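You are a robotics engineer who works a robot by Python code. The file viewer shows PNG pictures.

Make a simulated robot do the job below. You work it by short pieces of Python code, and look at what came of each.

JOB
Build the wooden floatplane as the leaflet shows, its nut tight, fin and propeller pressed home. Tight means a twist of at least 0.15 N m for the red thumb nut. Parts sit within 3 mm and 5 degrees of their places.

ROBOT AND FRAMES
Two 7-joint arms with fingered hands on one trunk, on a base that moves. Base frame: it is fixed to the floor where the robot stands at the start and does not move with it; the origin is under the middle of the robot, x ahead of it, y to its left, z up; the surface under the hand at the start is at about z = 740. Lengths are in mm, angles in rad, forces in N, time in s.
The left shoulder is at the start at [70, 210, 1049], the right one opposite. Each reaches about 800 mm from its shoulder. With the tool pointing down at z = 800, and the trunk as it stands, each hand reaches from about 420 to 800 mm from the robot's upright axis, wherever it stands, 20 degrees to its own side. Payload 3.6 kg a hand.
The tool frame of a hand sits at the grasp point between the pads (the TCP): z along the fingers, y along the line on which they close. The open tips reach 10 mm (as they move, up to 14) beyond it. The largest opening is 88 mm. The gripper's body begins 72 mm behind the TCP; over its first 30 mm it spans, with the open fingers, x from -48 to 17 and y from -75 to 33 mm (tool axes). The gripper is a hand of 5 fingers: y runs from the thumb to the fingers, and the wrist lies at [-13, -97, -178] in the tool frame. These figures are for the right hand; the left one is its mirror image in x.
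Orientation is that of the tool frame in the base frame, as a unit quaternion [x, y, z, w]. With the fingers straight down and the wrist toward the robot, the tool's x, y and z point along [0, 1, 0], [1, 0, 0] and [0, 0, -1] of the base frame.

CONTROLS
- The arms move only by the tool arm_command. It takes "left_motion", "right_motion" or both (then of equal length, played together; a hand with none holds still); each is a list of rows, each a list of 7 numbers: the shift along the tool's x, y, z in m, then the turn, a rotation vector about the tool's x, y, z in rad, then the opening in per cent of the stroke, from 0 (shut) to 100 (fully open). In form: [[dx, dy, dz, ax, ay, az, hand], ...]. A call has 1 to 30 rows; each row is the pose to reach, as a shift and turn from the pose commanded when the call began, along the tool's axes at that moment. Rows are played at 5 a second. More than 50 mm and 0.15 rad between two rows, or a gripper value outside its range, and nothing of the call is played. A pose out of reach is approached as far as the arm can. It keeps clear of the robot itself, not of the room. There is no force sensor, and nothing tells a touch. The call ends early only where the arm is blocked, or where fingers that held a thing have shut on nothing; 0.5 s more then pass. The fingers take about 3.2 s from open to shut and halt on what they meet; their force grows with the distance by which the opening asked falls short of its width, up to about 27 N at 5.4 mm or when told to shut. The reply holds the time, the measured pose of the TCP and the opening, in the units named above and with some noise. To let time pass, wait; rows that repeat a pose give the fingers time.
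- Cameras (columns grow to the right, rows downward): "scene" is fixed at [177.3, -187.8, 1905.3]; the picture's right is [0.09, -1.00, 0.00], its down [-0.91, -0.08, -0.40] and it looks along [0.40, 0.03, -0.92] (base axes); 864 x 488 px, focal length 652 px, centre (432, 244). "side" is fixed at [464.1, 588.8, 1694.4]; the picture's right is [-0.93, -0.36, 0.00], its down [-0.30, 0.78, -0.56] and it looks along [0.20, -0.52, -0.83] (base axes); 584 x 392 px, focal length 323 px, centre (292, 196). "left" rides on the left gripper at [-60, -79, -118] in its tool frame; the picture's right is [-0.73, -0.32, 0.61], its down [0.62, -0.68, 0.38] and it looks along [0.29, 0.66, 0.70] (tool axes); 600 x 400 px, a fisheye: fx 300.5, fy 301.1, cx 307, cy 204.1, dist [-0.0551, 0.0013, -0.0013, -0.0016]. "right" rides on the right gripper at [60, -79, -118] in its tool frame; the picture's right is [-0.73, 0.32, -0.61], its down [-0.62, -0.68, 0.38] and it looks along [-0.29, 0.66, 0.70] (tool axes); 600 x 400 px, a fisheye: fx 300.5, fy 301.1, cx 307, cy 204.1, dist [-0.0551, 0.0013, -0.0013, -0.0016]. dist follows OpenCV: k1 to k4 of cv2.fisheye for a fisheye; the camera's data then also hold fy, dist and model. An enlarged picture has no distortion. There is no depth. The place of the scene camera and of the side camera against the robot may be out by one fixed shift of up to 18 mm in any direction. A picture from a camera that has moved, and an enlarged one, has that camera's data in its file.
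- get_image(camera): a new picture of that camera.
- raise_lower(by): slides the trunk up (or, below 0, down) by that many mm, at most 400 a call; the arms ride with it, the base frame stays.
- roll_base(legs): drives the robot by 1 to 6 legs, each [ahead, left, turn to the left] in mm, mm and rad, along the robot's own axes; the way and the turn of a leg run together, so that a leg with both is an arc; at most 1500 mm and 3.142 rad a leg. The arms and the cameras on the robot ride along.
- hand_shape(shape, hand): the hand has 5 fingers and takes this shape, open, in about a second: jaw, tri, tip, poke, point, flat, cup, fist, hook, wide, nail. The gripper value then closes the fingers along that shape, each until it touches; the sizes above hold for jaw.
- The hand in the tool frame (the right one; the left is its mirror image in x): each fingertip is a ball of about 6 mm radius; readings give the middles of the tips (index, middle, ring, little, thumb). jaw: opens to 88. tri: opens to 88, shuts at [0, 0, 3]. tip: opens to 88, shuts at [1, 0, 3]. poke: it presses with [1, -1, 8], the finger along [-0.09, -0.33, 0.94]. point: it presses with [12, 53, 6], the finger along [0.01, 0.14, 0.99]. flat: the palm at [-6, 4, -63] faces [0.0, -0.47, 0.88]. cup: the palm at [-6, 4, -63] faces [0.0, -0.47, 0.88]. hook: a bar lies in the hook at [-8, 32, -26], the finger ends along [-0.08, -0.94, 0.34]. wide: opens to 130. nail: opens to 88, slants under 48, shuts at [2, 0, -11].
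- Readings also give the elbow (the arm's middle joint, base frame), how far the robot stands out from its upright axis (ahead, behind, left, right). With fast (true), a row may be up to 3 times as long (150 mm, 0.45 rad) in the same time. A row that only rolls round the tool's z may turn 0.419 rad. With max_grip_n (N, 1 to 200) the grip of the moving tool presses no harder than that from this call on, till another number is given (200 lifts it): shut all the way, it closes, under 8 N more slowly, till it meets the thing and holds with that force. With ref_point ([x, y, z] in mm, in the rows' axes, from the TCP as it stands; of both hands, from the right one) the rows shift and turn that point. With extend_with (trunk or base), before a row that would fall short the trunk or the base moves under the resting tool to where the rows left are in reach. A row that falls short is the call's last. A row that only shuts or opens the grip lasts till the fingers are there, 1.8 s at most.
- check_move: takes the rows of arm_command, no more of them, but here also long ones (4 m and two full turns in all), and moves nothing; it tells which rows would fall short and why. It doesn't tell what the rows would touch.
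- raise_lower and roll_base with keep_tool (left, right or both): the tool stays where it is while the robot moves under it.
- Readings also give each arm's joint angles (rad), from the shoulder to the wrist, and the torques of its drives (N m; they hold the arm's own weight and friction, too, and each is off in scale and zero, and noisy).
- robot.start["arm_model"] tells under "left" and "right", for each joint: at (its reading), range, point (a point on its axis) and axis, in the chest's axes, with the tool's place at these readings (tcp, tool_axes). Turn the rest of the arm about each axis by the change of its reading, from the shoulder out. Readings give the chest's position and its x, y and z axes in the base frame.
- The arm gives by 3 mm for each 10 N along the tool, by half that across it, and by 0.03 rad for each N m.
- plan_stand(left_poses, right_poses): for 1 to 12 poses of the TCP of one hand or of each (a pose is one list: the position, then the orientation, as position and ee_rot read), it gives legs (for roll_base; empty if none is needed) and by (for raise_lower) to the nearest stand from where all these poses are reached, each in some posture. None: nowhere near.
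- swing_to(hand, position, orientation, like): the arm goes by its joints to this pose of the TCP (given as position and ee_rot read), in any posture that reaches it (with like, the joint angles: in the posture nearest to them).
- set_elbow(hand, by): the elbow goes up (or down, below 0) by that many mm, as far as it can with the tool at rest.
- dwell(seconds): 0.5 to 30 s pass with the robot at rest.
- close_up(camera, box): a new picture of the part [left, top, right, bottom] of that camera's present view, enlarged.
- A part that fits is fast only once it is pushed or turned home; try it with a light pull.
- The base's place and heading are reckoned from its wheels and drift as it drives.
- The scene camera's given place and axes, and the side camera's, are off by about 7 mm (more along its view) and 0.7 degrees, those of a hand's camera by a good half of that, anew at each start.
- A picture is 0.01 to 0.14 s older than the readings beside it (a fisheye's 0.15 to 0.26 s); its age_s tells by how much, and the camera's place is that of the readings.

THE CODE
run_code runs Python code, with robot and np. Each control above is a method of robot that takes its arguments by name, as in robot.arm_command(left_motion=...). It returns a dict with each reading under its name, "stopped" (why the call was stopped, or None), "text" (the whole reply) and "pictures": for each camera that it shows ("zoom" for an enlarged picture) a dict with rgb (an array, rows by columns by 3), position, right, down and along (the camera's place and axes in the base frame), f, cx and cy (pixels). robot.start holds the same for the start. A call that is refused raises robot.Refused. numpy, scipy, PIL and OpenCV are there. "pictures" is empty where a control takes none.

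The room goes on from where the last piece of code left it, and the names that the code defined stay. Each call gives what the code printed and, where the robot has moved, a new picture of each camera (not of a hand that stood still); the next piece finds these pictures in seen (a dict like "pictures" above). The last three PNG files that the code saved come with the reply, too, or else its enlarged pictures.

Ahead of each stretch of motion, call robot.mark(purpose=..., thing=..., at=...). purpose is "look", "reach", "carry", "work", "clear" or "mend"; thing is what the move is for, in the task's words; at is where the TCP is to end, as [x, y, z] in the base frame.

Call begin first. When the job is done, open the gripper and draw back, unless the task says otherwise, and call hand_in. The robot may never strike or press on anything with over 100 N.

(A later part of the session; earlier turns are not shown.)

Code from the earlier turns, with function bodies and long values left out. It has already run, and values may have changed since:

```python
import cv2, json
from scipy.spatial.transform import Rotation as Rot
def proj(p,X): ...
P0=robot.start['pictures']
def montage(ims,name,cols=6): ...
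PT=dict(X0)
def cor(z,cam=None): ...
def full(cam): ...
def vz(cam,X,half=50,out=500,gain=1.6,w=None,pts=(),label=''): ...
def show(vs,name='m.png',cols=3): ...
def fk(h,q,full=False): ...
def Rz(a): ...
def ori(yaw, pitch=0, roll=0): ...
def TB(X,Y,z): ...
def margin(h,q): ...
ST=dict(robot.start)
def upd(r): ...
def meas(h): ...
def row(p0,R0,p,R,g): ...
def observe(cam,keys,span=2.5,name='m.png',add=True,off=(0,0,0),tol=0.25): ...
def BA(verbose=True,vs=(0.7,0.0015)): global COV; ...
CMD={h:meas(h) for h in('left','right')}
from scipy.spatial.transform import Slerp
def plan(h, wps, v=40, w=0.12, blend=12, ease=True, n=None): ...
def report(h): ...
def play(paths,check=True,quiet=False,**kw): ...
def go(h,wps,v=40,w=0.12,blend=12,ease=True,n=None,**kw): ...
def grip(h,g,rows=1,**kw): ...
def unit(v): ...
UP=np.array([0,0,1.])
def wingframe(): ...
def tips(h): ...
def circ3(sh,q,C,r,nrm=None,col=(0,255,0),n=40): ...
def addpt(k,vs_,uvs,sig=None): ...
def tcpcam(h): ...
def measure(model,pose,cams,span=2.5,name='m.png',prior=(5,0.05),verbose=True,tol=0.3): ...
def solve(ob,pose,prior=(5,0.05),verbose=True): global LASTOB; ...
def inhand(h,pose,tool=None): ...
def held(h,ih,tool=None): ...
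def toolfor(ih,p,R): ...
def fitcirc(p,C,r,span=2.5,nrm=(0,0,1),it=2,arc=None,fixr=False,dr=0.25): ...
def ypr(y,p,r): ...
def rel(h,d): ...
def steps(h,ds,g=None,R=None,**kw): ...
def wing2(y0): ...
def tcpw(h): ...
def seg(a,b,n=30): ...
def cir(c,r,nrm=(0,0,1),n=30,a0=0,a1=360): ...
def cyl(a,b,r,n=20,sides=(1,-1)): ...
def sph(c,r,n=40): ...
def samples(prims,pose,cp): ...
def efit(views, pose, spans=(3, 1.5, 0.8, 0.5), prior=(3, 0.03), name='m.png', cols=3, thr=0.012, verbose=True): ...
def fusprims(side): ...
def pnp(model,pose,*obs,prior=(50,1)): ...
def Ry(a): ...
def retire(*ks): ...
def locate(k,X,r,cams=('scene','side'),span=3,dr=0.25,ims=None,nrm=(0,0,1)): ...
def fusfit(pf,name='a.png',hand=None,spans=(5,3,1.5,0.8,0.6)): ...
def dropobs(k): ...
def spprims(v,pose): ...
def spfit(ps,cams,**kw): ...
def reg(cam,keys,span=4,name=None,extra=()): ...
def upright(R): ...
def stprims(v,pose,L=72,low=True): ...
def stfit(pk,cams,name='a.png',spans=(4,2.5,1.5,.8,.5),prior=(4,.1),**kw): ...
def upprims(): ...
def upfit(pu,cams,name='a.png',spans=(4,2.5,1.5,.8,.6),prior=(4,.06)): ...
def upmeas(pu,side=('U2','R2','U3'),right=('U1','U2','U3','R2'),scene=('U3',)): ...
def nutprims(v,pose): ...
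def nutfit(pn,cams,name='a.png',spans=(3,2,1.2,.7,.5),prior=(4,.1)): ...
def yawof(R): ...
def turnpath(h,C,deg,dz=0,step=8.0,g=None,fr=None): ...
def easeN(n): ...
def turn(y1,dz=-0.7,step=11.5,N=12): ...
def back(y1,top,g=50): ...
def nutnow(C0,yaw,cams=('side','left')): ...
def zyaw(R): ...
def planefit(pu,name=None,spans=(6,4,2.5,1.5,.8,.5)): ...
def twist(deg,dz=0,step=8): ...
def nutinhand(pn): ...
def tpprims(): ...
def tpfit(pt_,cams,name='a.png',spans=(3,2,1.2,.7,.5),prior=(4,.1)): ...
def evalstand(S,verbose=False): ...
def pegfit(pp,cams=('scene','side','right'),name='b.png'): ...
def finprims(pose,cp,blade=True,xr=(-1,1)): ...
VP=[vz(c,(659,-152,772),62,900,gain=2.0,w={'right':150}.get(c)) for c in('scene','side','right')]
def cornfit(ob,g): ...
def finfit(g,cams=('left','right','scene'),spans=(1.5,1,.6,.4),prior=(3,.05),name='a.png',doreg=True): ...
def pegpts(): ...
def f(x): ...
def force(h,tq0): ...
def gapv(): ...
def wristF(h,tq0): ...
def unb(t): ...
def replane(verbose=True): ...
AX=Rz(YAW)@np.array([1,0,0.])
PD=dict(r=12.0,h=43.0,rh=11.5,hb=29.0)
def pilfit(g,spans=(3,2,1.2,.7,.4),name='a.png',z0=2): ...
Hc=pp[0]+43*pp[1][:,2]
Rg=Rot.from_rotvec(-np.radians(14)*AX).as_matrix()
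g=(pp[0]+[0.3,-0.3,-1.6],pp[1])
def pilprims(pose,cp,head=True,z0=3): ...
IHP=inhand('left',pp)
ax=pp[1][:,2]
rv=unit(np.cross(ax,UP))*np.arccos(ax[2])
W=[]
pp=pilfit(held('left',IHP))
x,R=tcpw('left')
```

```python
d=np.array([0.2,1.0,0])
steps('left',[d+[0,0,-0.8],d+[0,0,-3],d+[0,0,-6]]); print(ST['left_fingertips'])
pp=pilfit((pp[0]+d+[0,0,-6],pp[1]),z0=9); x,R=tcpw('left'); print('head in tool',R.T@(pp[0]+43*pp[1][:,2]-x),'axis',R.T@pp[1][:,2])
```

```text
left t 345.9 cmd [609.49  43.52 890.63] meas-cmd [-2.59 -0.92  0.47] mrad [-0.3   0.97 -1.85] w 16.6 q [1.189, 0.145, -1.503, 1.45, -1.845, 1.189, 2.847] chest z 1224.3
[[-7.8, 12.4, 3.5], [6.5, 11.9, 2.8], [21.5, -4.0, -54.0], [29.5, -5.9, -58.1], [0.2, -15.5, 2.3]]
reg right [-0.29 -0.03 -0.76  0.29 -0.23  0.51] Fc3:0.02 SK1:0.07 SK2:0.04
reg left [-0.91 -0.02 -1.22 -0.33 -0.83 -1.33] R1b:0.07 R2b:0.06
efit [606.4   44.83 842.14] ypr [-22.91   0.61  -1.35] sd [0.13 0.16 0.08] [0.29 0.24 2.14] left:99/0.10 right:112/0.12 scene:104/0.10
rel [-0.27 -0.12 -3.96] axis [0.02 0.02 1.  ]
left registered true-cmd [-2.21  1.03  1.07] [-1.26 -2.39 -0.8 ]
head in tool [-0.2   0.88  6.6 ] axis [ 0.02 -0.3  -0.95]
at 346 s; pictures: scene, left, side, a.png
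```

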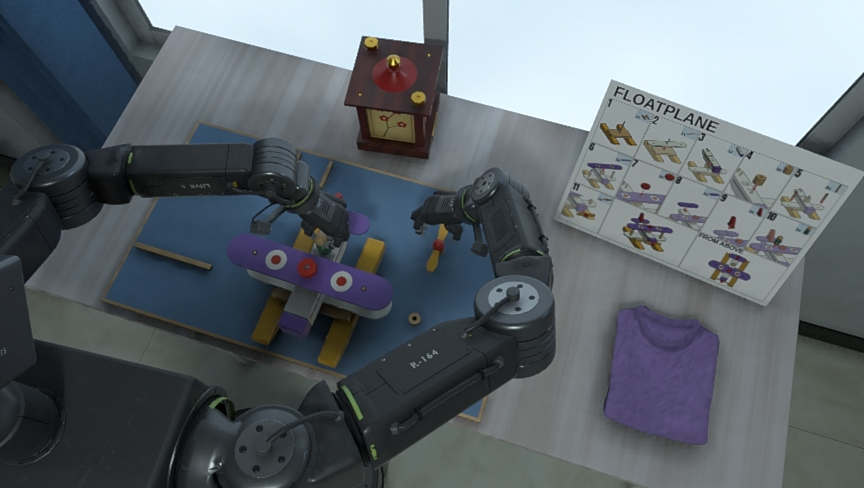

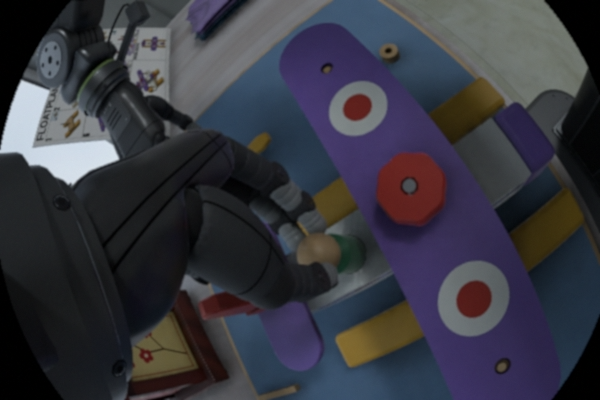

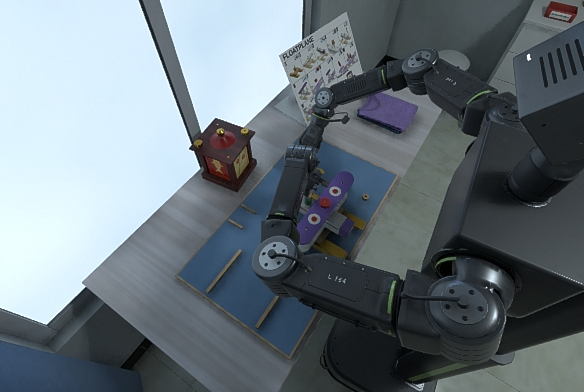

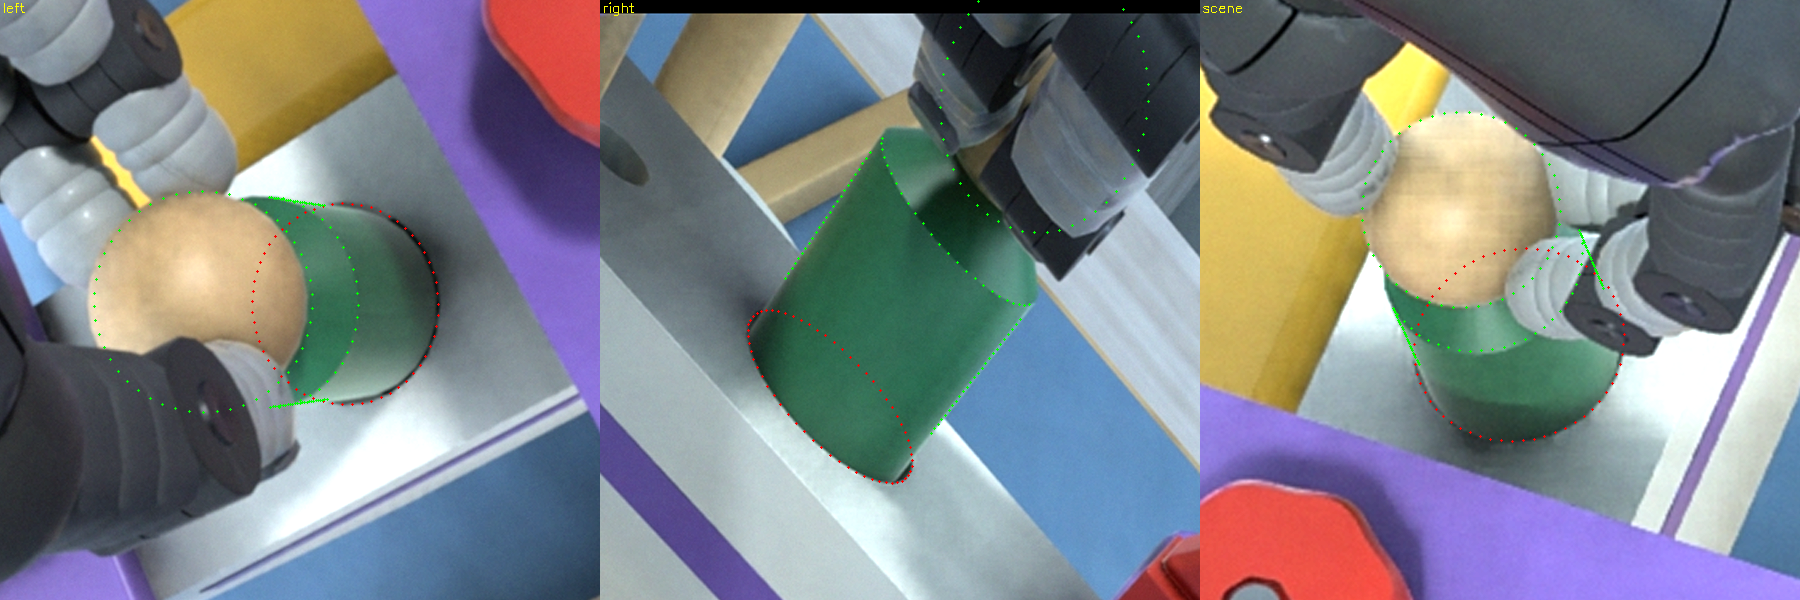

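```python
d=np.array([-0.1,-0.4,0])
steps('left',[d*.3+[0,0,-4],d*.6+[0,0,-10],d+[0,0,-16],d+[0,0,-19.6]]); print(ST['left_fingertips'])
robot.mark(purpose='clear',thing='pilot',at=rel('left',[0,0,60]).tolist())
grip('left',40,max_grip_n=4); print(ST['left_fingertips'])
def pilfit(g,spans=(3,2,1.2,.7,.4),name='a.png',z0=2,cams=('left','right','scene')):
    if 'left' in cams: reg('left',['R1b','R2b'])
    if 'right' in cams: reg('right',['SK1','SK2'])
    V=[vz(c,g[0]+[0,0,33],30,600,gain=2.6,w={'left':170,'right':100}.get(c)) for c in cams]
    for v in V: circ3(v['show'],v,PT['Fc3'],12.7,(0,0,1),col=(255,0,0),n=60)
    p=efit([(v,pilprims(g,v['position'],z0=z0)) for v in V],g,spans=spans,prior=(3,.05),name=name); print('rel',p[0]-PT['Fc3'],'axis',p[1][:,2]); return p
pp=pilfit((PT['Fc3']-[0,0,24],np.eye(3)),z0=24.5)
observe('scene',['R1b','R2b'],add=False,name=None);
```

```text
left t 347.3 cmd [609.39  43.12 871.03] meas-cmd [-1.89 -0.12  0.87] mrad [-0.3   0.97 -1.85] w 16.6 q [1.159, 0.14, -1.518, 1.417, -1.862, 1.157, 2.826] chest z 1224.4
[[-7.8, 12.4, 3.5], [6.5, 11.9, 2.8], [21.5, -4.0, -54.0], [29.5, -5.9, -58.1], [0.2, -15.5, 2.3]]
left t 349.0 cmd [609.39  43.12 871.03] meas-cmd [-1.99 -0.32  0.77] mrad [-0.3   0.97 -1.85] w 34.9 q [1.159, 0.138, -1.518, 1.417, -1.864, 1.157, 2.826] chest z 1224.3
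[[-7.7, 23.4, 3.0], [6.6, 23.7, 4.7], [20.2, -4.9, -48.7], [31.4, -5.6, -52.8], [-0.2, -23.8, 2.0]]
reg left [-0.24 -0.17 -0.33  0.63 -0.    0.61] R1b:0.03 R2b:0.03
reg right [-0.12  0.03 -0.66 -0.01 -1.01  0.79] SK1:0.05 SK2:0.05
efit [604.95  46.   821.78] ypr [2.26 1.38 1.75] sd [0.18 0.2  0.09] [0.3  0.3  2.39] left:124/0.07 right:104/0.12 scene:118/0.10
rel [ -1.72   1.05 -24.32] axis [ 0.03 -0.03  1.  ]
scene R1b [0.   0.02 0.  ] 18.07 0.02 True
scene R2b [0.01 0.   0.  ] 18.06 0.02 True
at 349 s; pictures: scene, left, side, a.png
```

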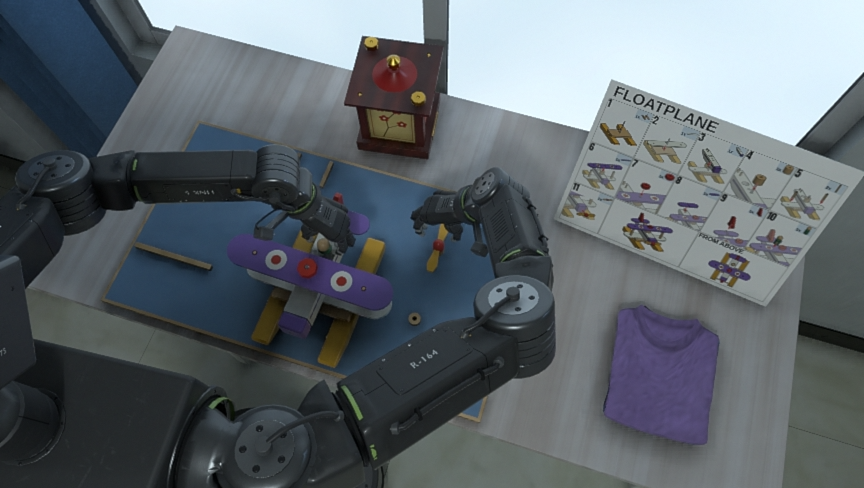

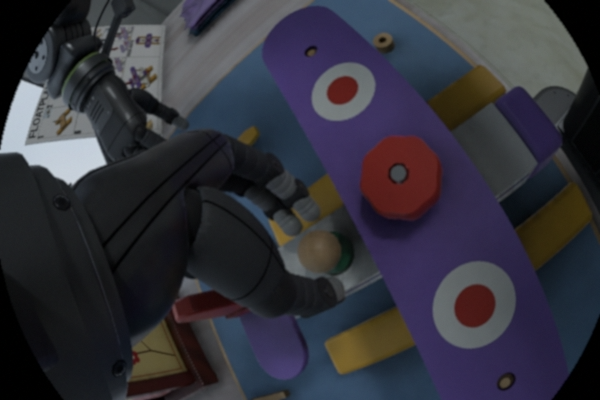

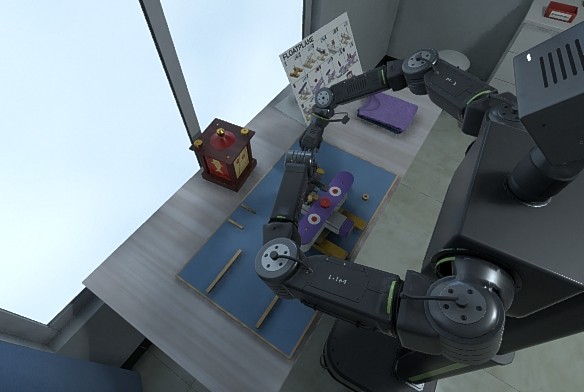

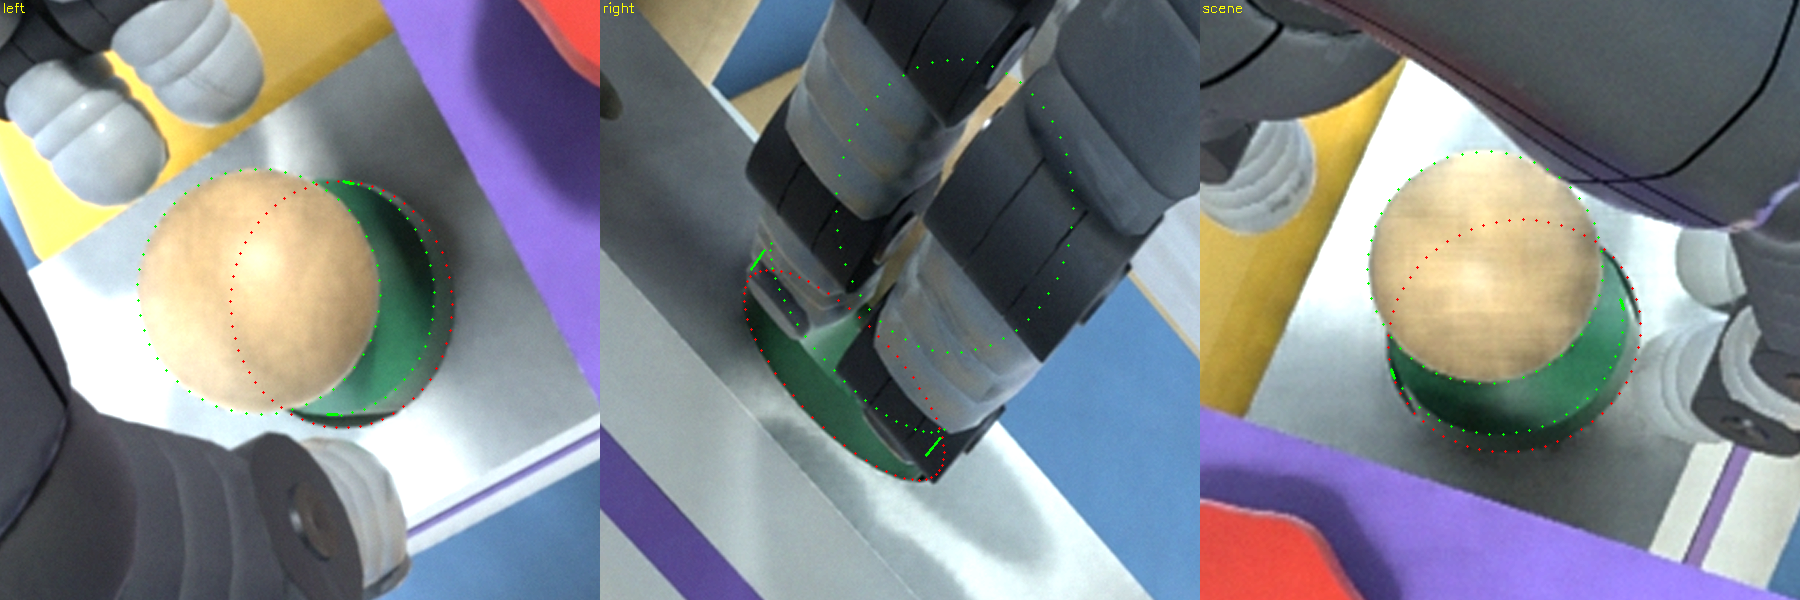

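```python
BOLT=(PT['R1b']+PT['R2b'])/2; d=PT['R2b']-PT['R1b']; print(BOLT,np.degrees(np.arctan2(d[1],d[0]))-90)
YAW=-14.5; AX=Rz(YAW)@np.array([1,0,0.]); LAT=Rz(YAW)@np.array([0,1,0.]); RINS=np.c_[-LAT,-UP,AX]
NH=np.r_[PT['Fc3'][:2],823.5]-156*AX; print(NH)
RH=Rot.from_rotvec(-np.radians(10)*LAT).as_matrix()@ori(YAW-90); print(RH[:,2]@AX)
pose7=lambda p,R: list(map(float,np.r_[p,Rot.from_matrix(R).as_quat()]))
print(robot.plan_stand(left_poses=[pose7(NH+15*AX+[0,0,8],RH)],right_poses=[pose7(NH-45*AX,RINS),pose7(NH-10*AX,RINS)])['text'])
B=Rz(-7.9)
for back,left in((120,0),(160,0),(200,0),(240,0),(280,0),(160,50),(200,50),(200,100),(240,60)):
    off=B@np.array([back,-left,0.])
    pl=plan('right',[(NH-60*AX-60*LAT+[0,0,30]+off,Slerp([0,1],Rot.from_matrix([CMD['right'][1],RINS]))(0.85).as_matrix(),50),(NH-50*AX+off,RINS,50),(NH-8*AX+off,RINS,50)],v=40,w=0.13)
    t=robot.check_move(right_motion=[row(*CMD['right'],*q) for q in pl])['text']; print(back,left,len(pl),t[:260].replace('\n',' | '))
PR0=(np.array([659.0,-152.2,763.5]),Rz(-13))
V=[vz(c,PR0[0]+[0,0,8],24,600,gain=2.4,w={'right':110}.get(c)) for c in('right','scene','side')]
for v in V:
    for z in(0,12,16): circ3(v['show'],v,PR0[0]+[0,0,z],11,(0,0,1),n=40)
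show(V,'a.png')
```

```text
[550.22  58.64 882.16] -14.394296119909285
[455.64  84.01 823.5 ]
0.1736481776669303
legs: []
by: 0.0
120 0 19 right hand would fall short: row 14, 15, 16, 17, 18, 19 (row 14: joint 3, 6 at its end (1 is at the shoulder); short by 15.0 mm and 0.105 rad; another posture of the arm reaches the last pose; with extend_with the robot looks for a place from which the rows ar
160 0 19 right hand would fall short: row 15, 16, 17, 18, 19 (row 15: joint 3, 6 at its end (1 is at the shoulder); short by 16.0 mm and 0.122 rad; another posture of the arm reaches the last pose; with extend_with the robot looks for a place from which the rows are in
200 0 19 right hand would fall short: row 16, 17, 18 (row 16: joint 3, 6 at its end (1 is at the shoulder); short by 16.0 mm and 0.07 rad; another posture of the arm reaches the last pose; with extend_with the robot looks for a place from which the rows are in reach) | r
240 0 19 every row is in reach | right fingertips at the last pose, as now bent (base frame): [[686.0, 46.0, 794.0], [690.0, 60.0, 793.0], [645.0, 86.0, 828.0], [642.0, 97.0, 829.0], [687.0, 53.0, 851.0]]
280 0 19 right hand would fall short: row 12, 13, 14, 15, 16, 17, 18, 19 (row 12: the arm would meet the other arm; short by 7.0 mm and 0.087 rad; the last pose is in reach with the trunk moved by -50.0 mm; with extend_with the robot looks for a place from which the ro
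160 50 19 right hand would fall short: row 15, 16, 17, 18, 19 (row 15: joint 3, 6 at its end (1 is at the shoulder); short by 14.0 mm and 0.122 rad; another posture of the arm reaches the last pose; with extend_with the robot looks for a place from which the rows are in
200 50 19 right hand would fall short: row 16, 17, 18 (row 16: joint 3, 6 at its end (1 is at the shoulder); short by 17.0 mm and 0.087 rad; another posture of the arm reaches the last pose; with extend_with the robot looks for a place from which the rows are in reach) | 
200 100 19 every row is in reach | right fingertips at the last pose, as now bent (base frame): [[633.0, -47.0, 794.0], [636.0, -34.0, 793.0], [591.0, -8.0, 828.0], [589.0, 3.0, 829.0], [634.0, -40.0, 851.0]]
240 60 19 every row is in reach | right fingertips at the last pose, as now bent (base frame): [[678.0, -13.0, 794.0], [681.0, 0.0, 793.0], [637.0, 27.0, 828.0], [634.0, 37.0, 829.0], [679.0, -6.0, 851.0]]
at 349 s; pictures: scene, side, a.png
```

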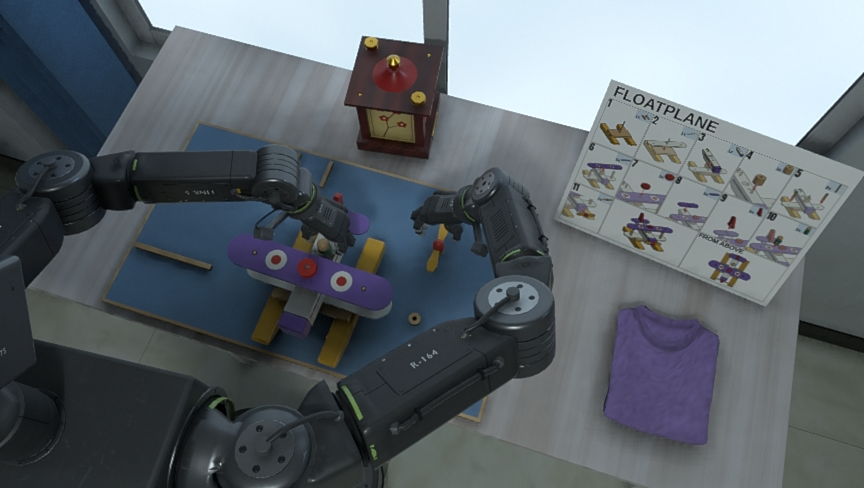

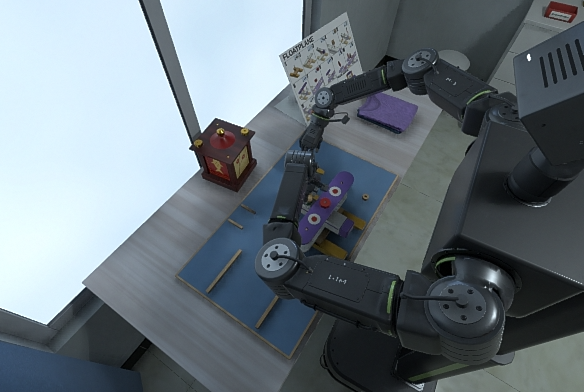

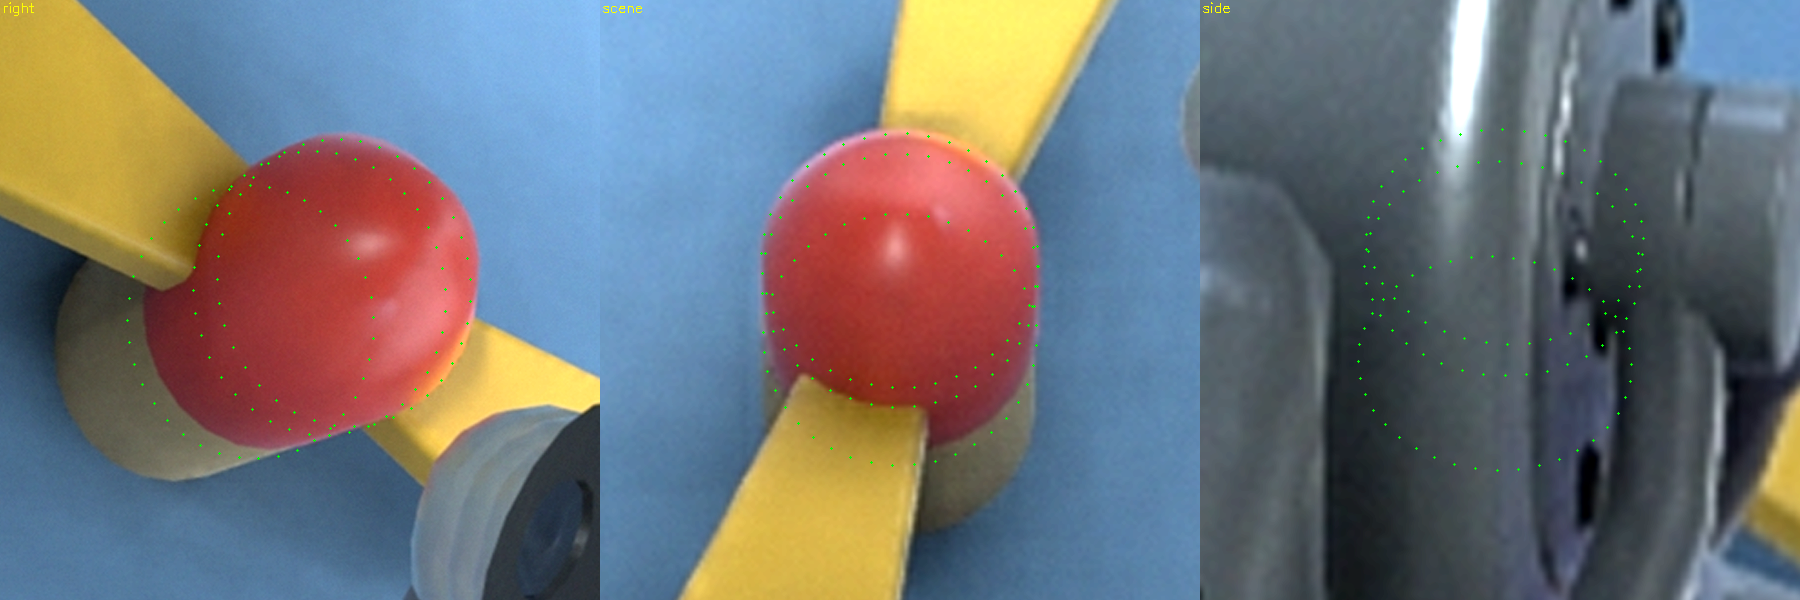

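```python
PR0=(np.array([659.0,-152.2,766.5]),Rz(-13))
def test(back,left,dz,dR=np.eye(3),verbose=True,sL=15,lean=10):
    off=B@np.array([back,-left,-dz]); RI=dR@RINS; RH=Rot.from_rotvec(-np.radians(lean)*LAT).as_matrix()@ori(YAW-90)
    pr=plan('right',[(NH-60*AX-60*LAT+[0,0,30]+off,Slerp([0,1],Rot.from_matrix([CMD['right'][1],RI]))(0.85).as_matrix(),25),(NH-50*AX+off,RI,25),(NH-8*AX+off,RI,25)],v=40,w=0.13)
    pl=plan('left',[(rel('left',[0,0,70]),CMD['left'][1],50),(NH+sL*AX+[0,0,90]+off,RH,50),(NH+sL*AX+[0,0,8]+off,RH,50)],n=len(pr)-4); pl+= [pl[-1]]*4
    t=robot.check_move(right_motion=[row(*CMD['right'],*q) for q in pr],left_motion=[row(*CMD['left'],*q) for q in pl])['text']
    ok='every row is in reach' in t
    if verbose: print(back,left,dz,len(pr),'OK' if ok else ' | '.join(l[:170] for l in t.split('\n') if 'short' in l))
    return ok
for back,left in((200,0),(200,80),(250,0),(250,80),(300,0),(300,80)):
    for dz in(0,-100,-200): test(back,left,dz)
```

```text
200 0 0 19 right hand would fall short: row 16, 17, 18 (row 16: joint 3, 6 at its end (1 is at the shoulder); short by 16.0 mm and 0.087 rad; another posture of the arm reaches the 
200 0 -100 19 right hand would fall short: row 17 (row 17: joint 3, 6 at its end (1 is at the shoulder); short by 6.0 mm and 0.035 rad; another posture of the arm reaches the last pose
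200 0 -200 19 OK
200 80 0 19 OK
200 80 -100 19 right hand would fall short: row 16, 17, 18 (row 16: joint 3, 6 at its end (1 is at the shoulder); short by 9.0 mm and 0.052 rad; another posture of the arm reaches the l
200 80 -200 19 right hand would fall short: row 14, 15, 16 (row 14: joint 4 at its end (1 is at the shoulder); short by 12.0 mm and 0.087 rad; another posture of the arm reaches the las
250 0 0 19 OK
250 0 -100 19 OK
250 0 -200 19 OK
250 80 0 19 OK
250 80 -100 19 OK
250 80 -200 19 OK
300 0 0 19 OK
300 0 -100 19 OK
300 0 -200 19 OK
300 80 0 19 left hand would fall short: row 11, 12, 13, 14, 15, 16, 17, 18, 19 (row 11: joint 2 at its end (1 is at the shoulder); short by 6.0 mm and 0.017 rad; the last pose is in 
300 80 -100 19 OK
300 80 -200 19 OK
at 349 s; pictures: scene, side
```

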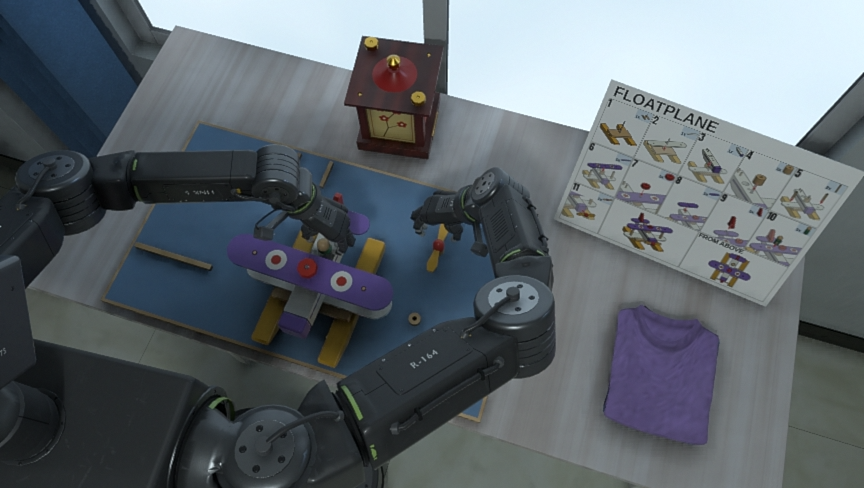

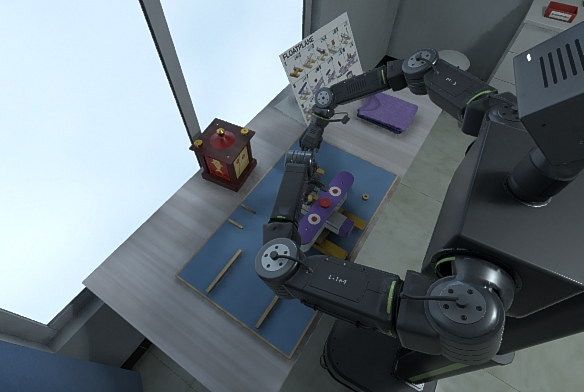

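```python
ims=[]
for p in(cor(P0['side'],'side'),full('side')):
    im=cv2.resize(np.clip(p['rgb']*1.6,0,255).astype(np.uint8),None,fx=1.6,fy=1.6); c=np.array([169.8,197,0])+B@[-280,0,0]
    for z,col in((0,(255,0,0)),(700,(255,255,0))):
        P=[c+B@[a,b,z] for a,b in((267,270),(-267,270),(-267,-270),(267,-270))]; uv=(proj(p,np.array(P))*1.6).astype(np.int32); cv2.polylines(im,[uv],True,col,1)
    ims.append(im)
montage(ims,'a.png',2)
for back,dz in((280,0),(280,-60)):
    print(back,dz,[[test(back,0,dz,Rot.from_rotvec(np.radians(s*8)*a).as_matrix(),False) for s in(1,-1)] for a in(AX,LAT,UP)])
```

```text
280 0 [[True, True], [True, True], [True, True]]
280 -60 [[True, True], [True, True], [True, True]]
at 349 s; pictures: scene, side, a.png
```

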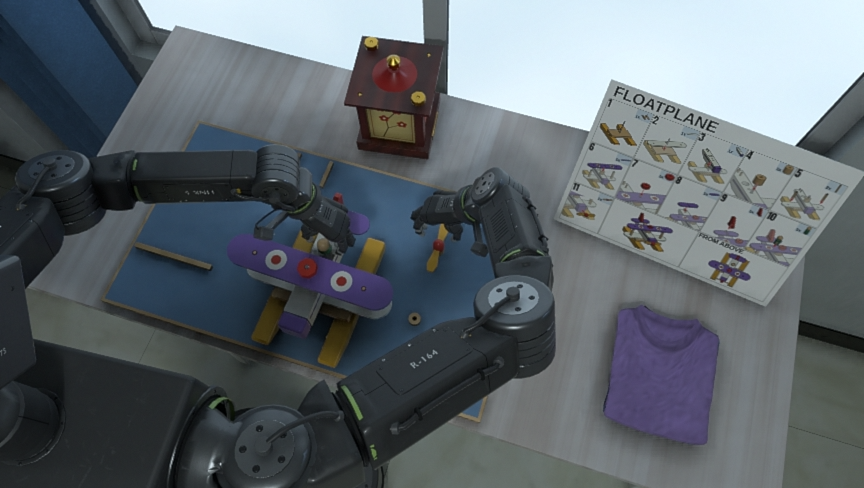

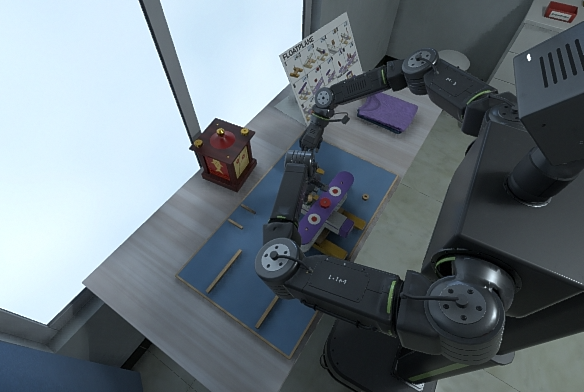

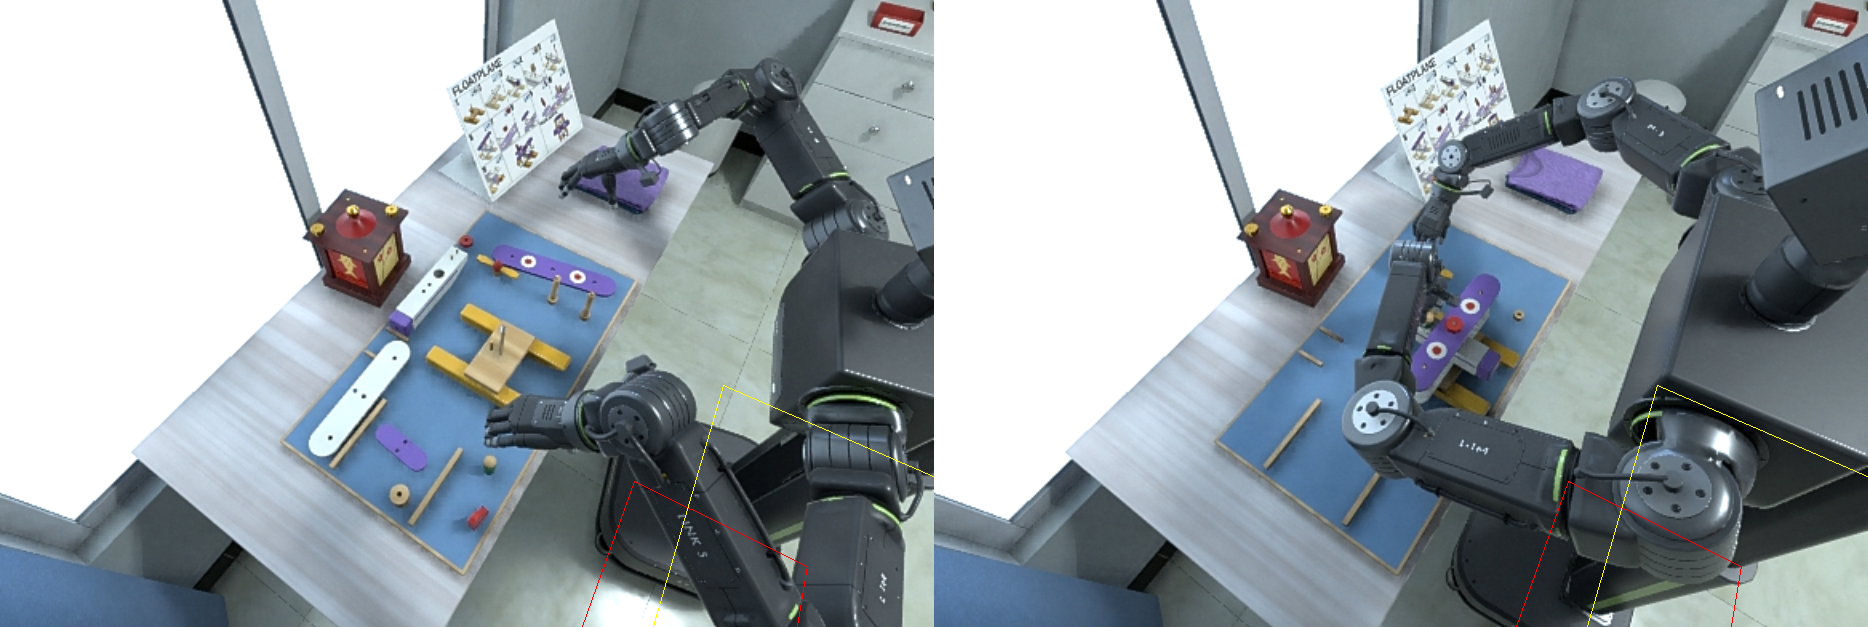

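```python
ims=[]
for p in(full('right'),full('left')):
    im=cv2.resize(np.clip(p['rgb']*2.5,0,255).astype(np.uint8),None,fx=1.5,fy=1.5); c=np.array([169.8,197,0])+B@[-280,0,0]
    for z,col in((0,(255,0,0)),):
        C=[c+B@[a,b,z] for a,b in((267,270),(-267,270),(-267,-270),(267,-270),(267,270))]
        for a,b in zip(C[:-1],C[1:]):
            for t in np.linspace(0,1,20):
                X=a+(b-a)*t
                if unit(X-p['position'])@p['along']>0.4: u=proj(p,X)*1.5; cv2.circle(im,(int(u[0]),int(u[1])),2,col,-1)
    ims.append(im)
montage(ims,'a.png',2)
import glob,os; print(len(glob.glob('*.png')),os.getcwd())
```

```text
5 /workdir/runs/start0
at 349 s; pictures: a.png
```

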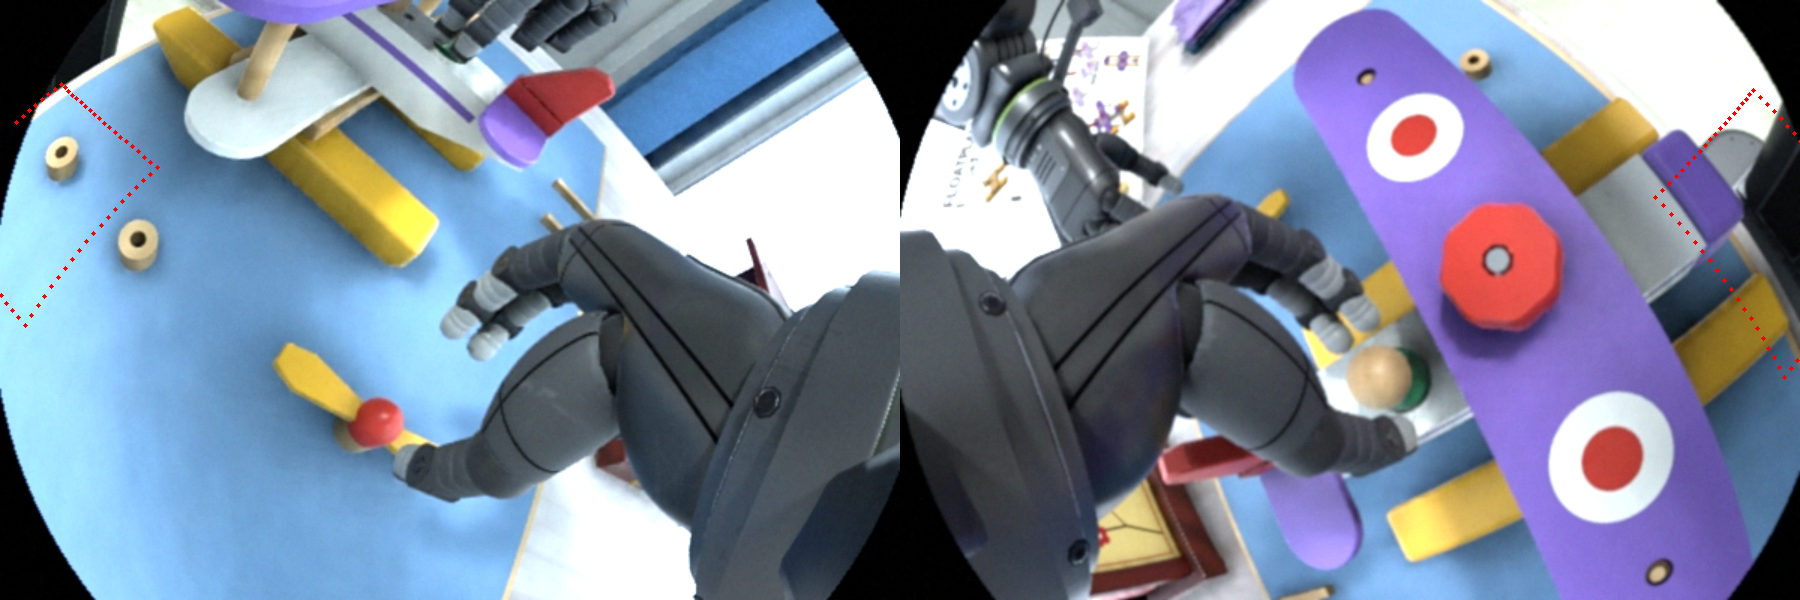

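```python
BL=dict(o=[(12,5.35),(40,9.95),(53.7,5.8)],z=(4.7,9.3),r=11.0,h=14.0,pr=3.0,pl=14.0)
def prprims(pose,cp,sides=(1,-1),hub=True,peg=False,x0=12,base=True,pegz=None):
    c=pose[1].T@(cp-pose[0]); pr=[]; o=[np.array(a,float) for a in BL['o']]; o[0]=o[0]+(o[1]-o[0])*(x0-12)/28; up=c[2]>7
    for s in sides:
        P=[a*[s,1] for a in o]+[a*[s,-1] for a in o[::-1]]
        for a,b in zip(P[:-1],P[1:]):
            n=np.array([-(b-a)[1],(b-a)[0]])*s; vis=n@(c[:2]-a)>0; z=BL['z'][0] if vis==up else BL['z'][1]
            pr.append(seg(np.r_[a,z],np.r_[b,z],int(max(10,np.linalg.norm(b-a)*0.8))))
    a=np.degrees(np.arctan2(c[1],c[0]))
    if hub: pr.append(cyl([0,0,0.5],[0,0,13],BL['r'],12))
    if base: pr.append(cir([0,0,0],BL['r'],n=24,a0=a-75,a1=a+75))
    if peg: pz=pegz or (-5,-BL['pl']+1); pr.append(cyl([0,0,pz[0]],[0,0,pz[1]],BL['pr'],16))
    return pr
p0=efit([(v,prprims(PR0,v['position'])) for v in VP[:2]],PR0,spans=(1.2,.8,.5),prior=(3,.03),name='b.png',cols=2)
reg('right',['SK1','SK2']); v=vz('right',PR0[0]+[0,0,7],62,900,gain=2.2,w=200)
p1=efit([(v,prprims(p0,v['position'],sides=(-1,)))],p0,spans=(2,1.2,.8,.5),prior=(1,.003),name='a.png'); print(p1[0]-p0[0]); x,R=tcpw('right')
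```

```text
efit [ 659.09 -152.62  765.91] ypr [-12.95   0.02  -2.19] sd [0.07 0.12 0.09] [0.87 0.24 0.07] scene:195/0.15 side:193/0.08
reg right [-0.25 -0.02 -0.59 -0.07 -0.95  0.81] SK1:0.05 SK2:0.04
efit [ 658.54 -152.74  766.67] ypr [-12.79  -0.01  -2.16] sd [0.14 0.17 0.47] [0.17 0.17 0.22] right:114/0.08
[-0.55 -0.12  0.76]
right registered true-cmd [-2.25 -0.37 -2.35] [-2.91  5.77  0.69]
at 349 s; pictures: b.png, a.png
```

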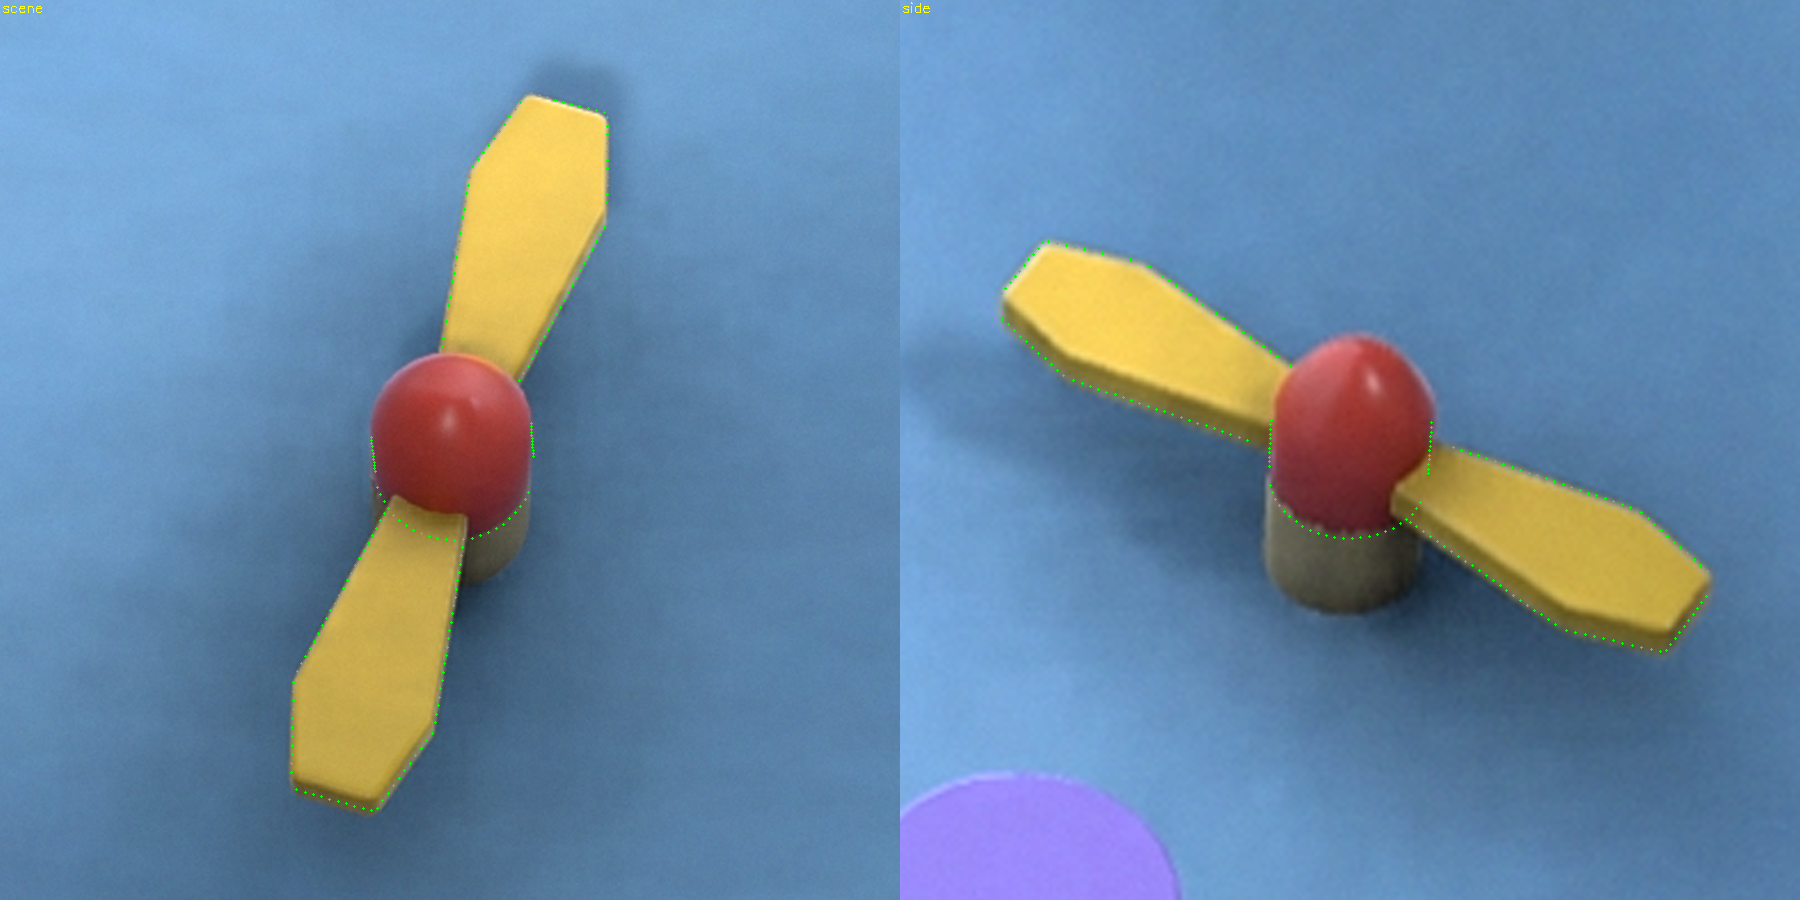

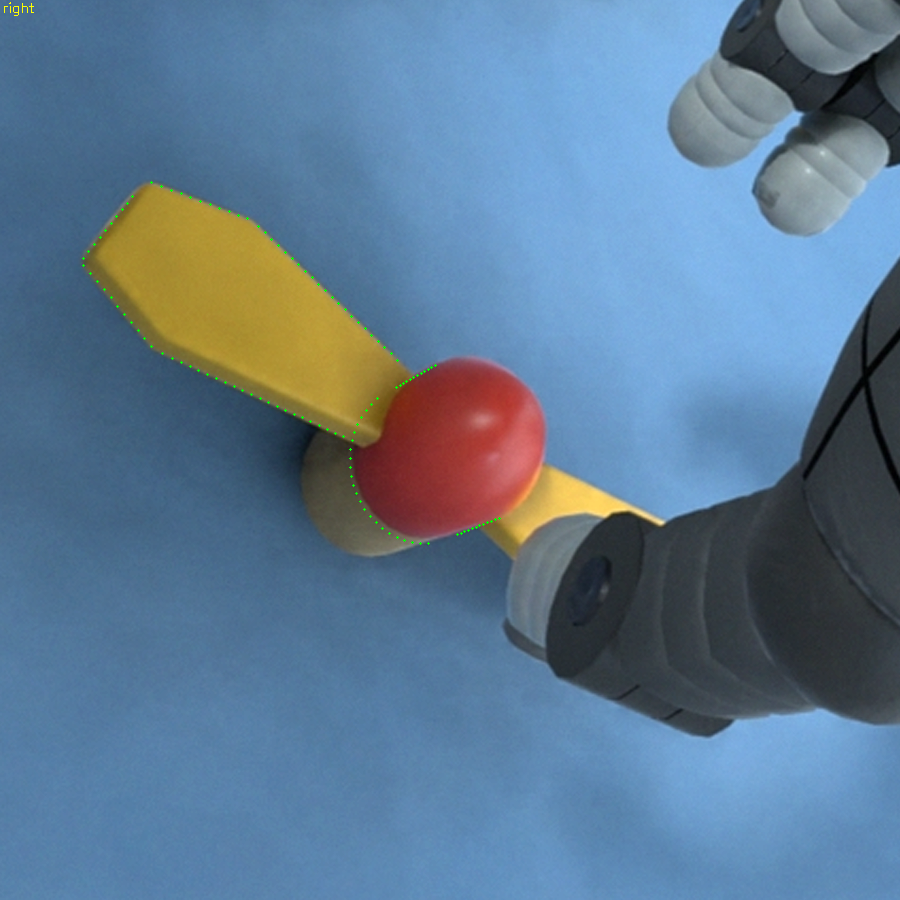

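```python
BL.update(z=(3.4,8.7)); PR0=(np.array([659.0,-152.3,766.8]),Rz(-12.95))
p0=efit([(v,prprims(PR0,v['position'])) for v in VP[:2]],PR0,spans=(1.2,.8,.5),prior=(3,.003),name=None); PR0=(p0[0],Rz(-12.95))
RG=ori(77.05); GPp=PR0[0]+[0,0,12]-0.7*RG[:,1]-np.array([-1.8,-0.3,-2.4])
robot.mark(purpose='reach',thing='propeller',at=GPp.tolist())
pl=plan('left',[(rel('left',[0,0,35]),CMD['left'][1],46),(rel('left',[15,-4,78]),ori(-102,-8),62)],v=16,blend=8)
pr=plan('right',[(GPp+[0,0,25],RG,46),(GPp,RG,40)],v=12,blend=5)
play({'left':pl,'right':pr},max_grip_n=14)
reg('right',['SK1','SK2']); V=[vz(c,PR0[0]+[0,0,7],62,800,gain=2.4,w={'right':260}.get(c)) for c in('right','scene')]; v=V[0]
p1=efit([(v,prprims(PR0,v['position'],sides=(-1,)))],PR0,spans=(2,1.2,.8,.5),prior=(1,.003),name='a.png'); print(p1[0]-PR0[0]); x,R=tcpw('right'); print('hub base in tool',R.T@(p1[0]-x),ST['right_fingertips'])
```

```text
efit [ 659.07 -152.35  766.67] ypr [-12.93  -0.03  -0.05] sd [0.07 0.05 0.08] [0.17 0.1  0.06] scene:200/0.13 side:198/0.08
left t 350.9 cmd [624.39  39.12 949.03] meas-cmd [-3.29 -0.22  1.27] mrad [-0.64  0.89 -3.41] w 54.0 q [1.225, 0.204, -1.377, 1.494, -1.712, 1.192, 2.707] chest z 1224.3
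right t 350.9 cmd [ 660.71 -152.74  781.07] meas-cmd [ 0.29  0.24 -0.27] mrad [-1.31  6.19  1.61] w 35.3 q [1.183, 0.752, -1.85, 0.963, 2.447, -0.918, -1.744] chest z 1224.3
reg right [-1.39  0.36 -1.15 -0.24 -1.91  0.17] SK1:0.08 SK2:0.04
efit [ 658.92 -152.13  766.31] ypr [-12.97  -0.    -0.01] sd [0.13 0.15 0.32] [0.17 0.16 0.15] right:122/0.06
[-0.15  0.23 -0.36]
right registered true-cmd [-2.01 -0.36 -2.41] [-2.92  7.59  0.93]
hub base in tool [-0.08  1.05 12.35] [[7.5, 24.3, 2.8], [-7.6, 22.7, 3.0], [-20.3, -6.0, -47.3], [-31.1, -6.7, -52.2], [-0.1, -23.9, 2.3]]
at 351 s; pictures: scene, right, left, side, a.png
```

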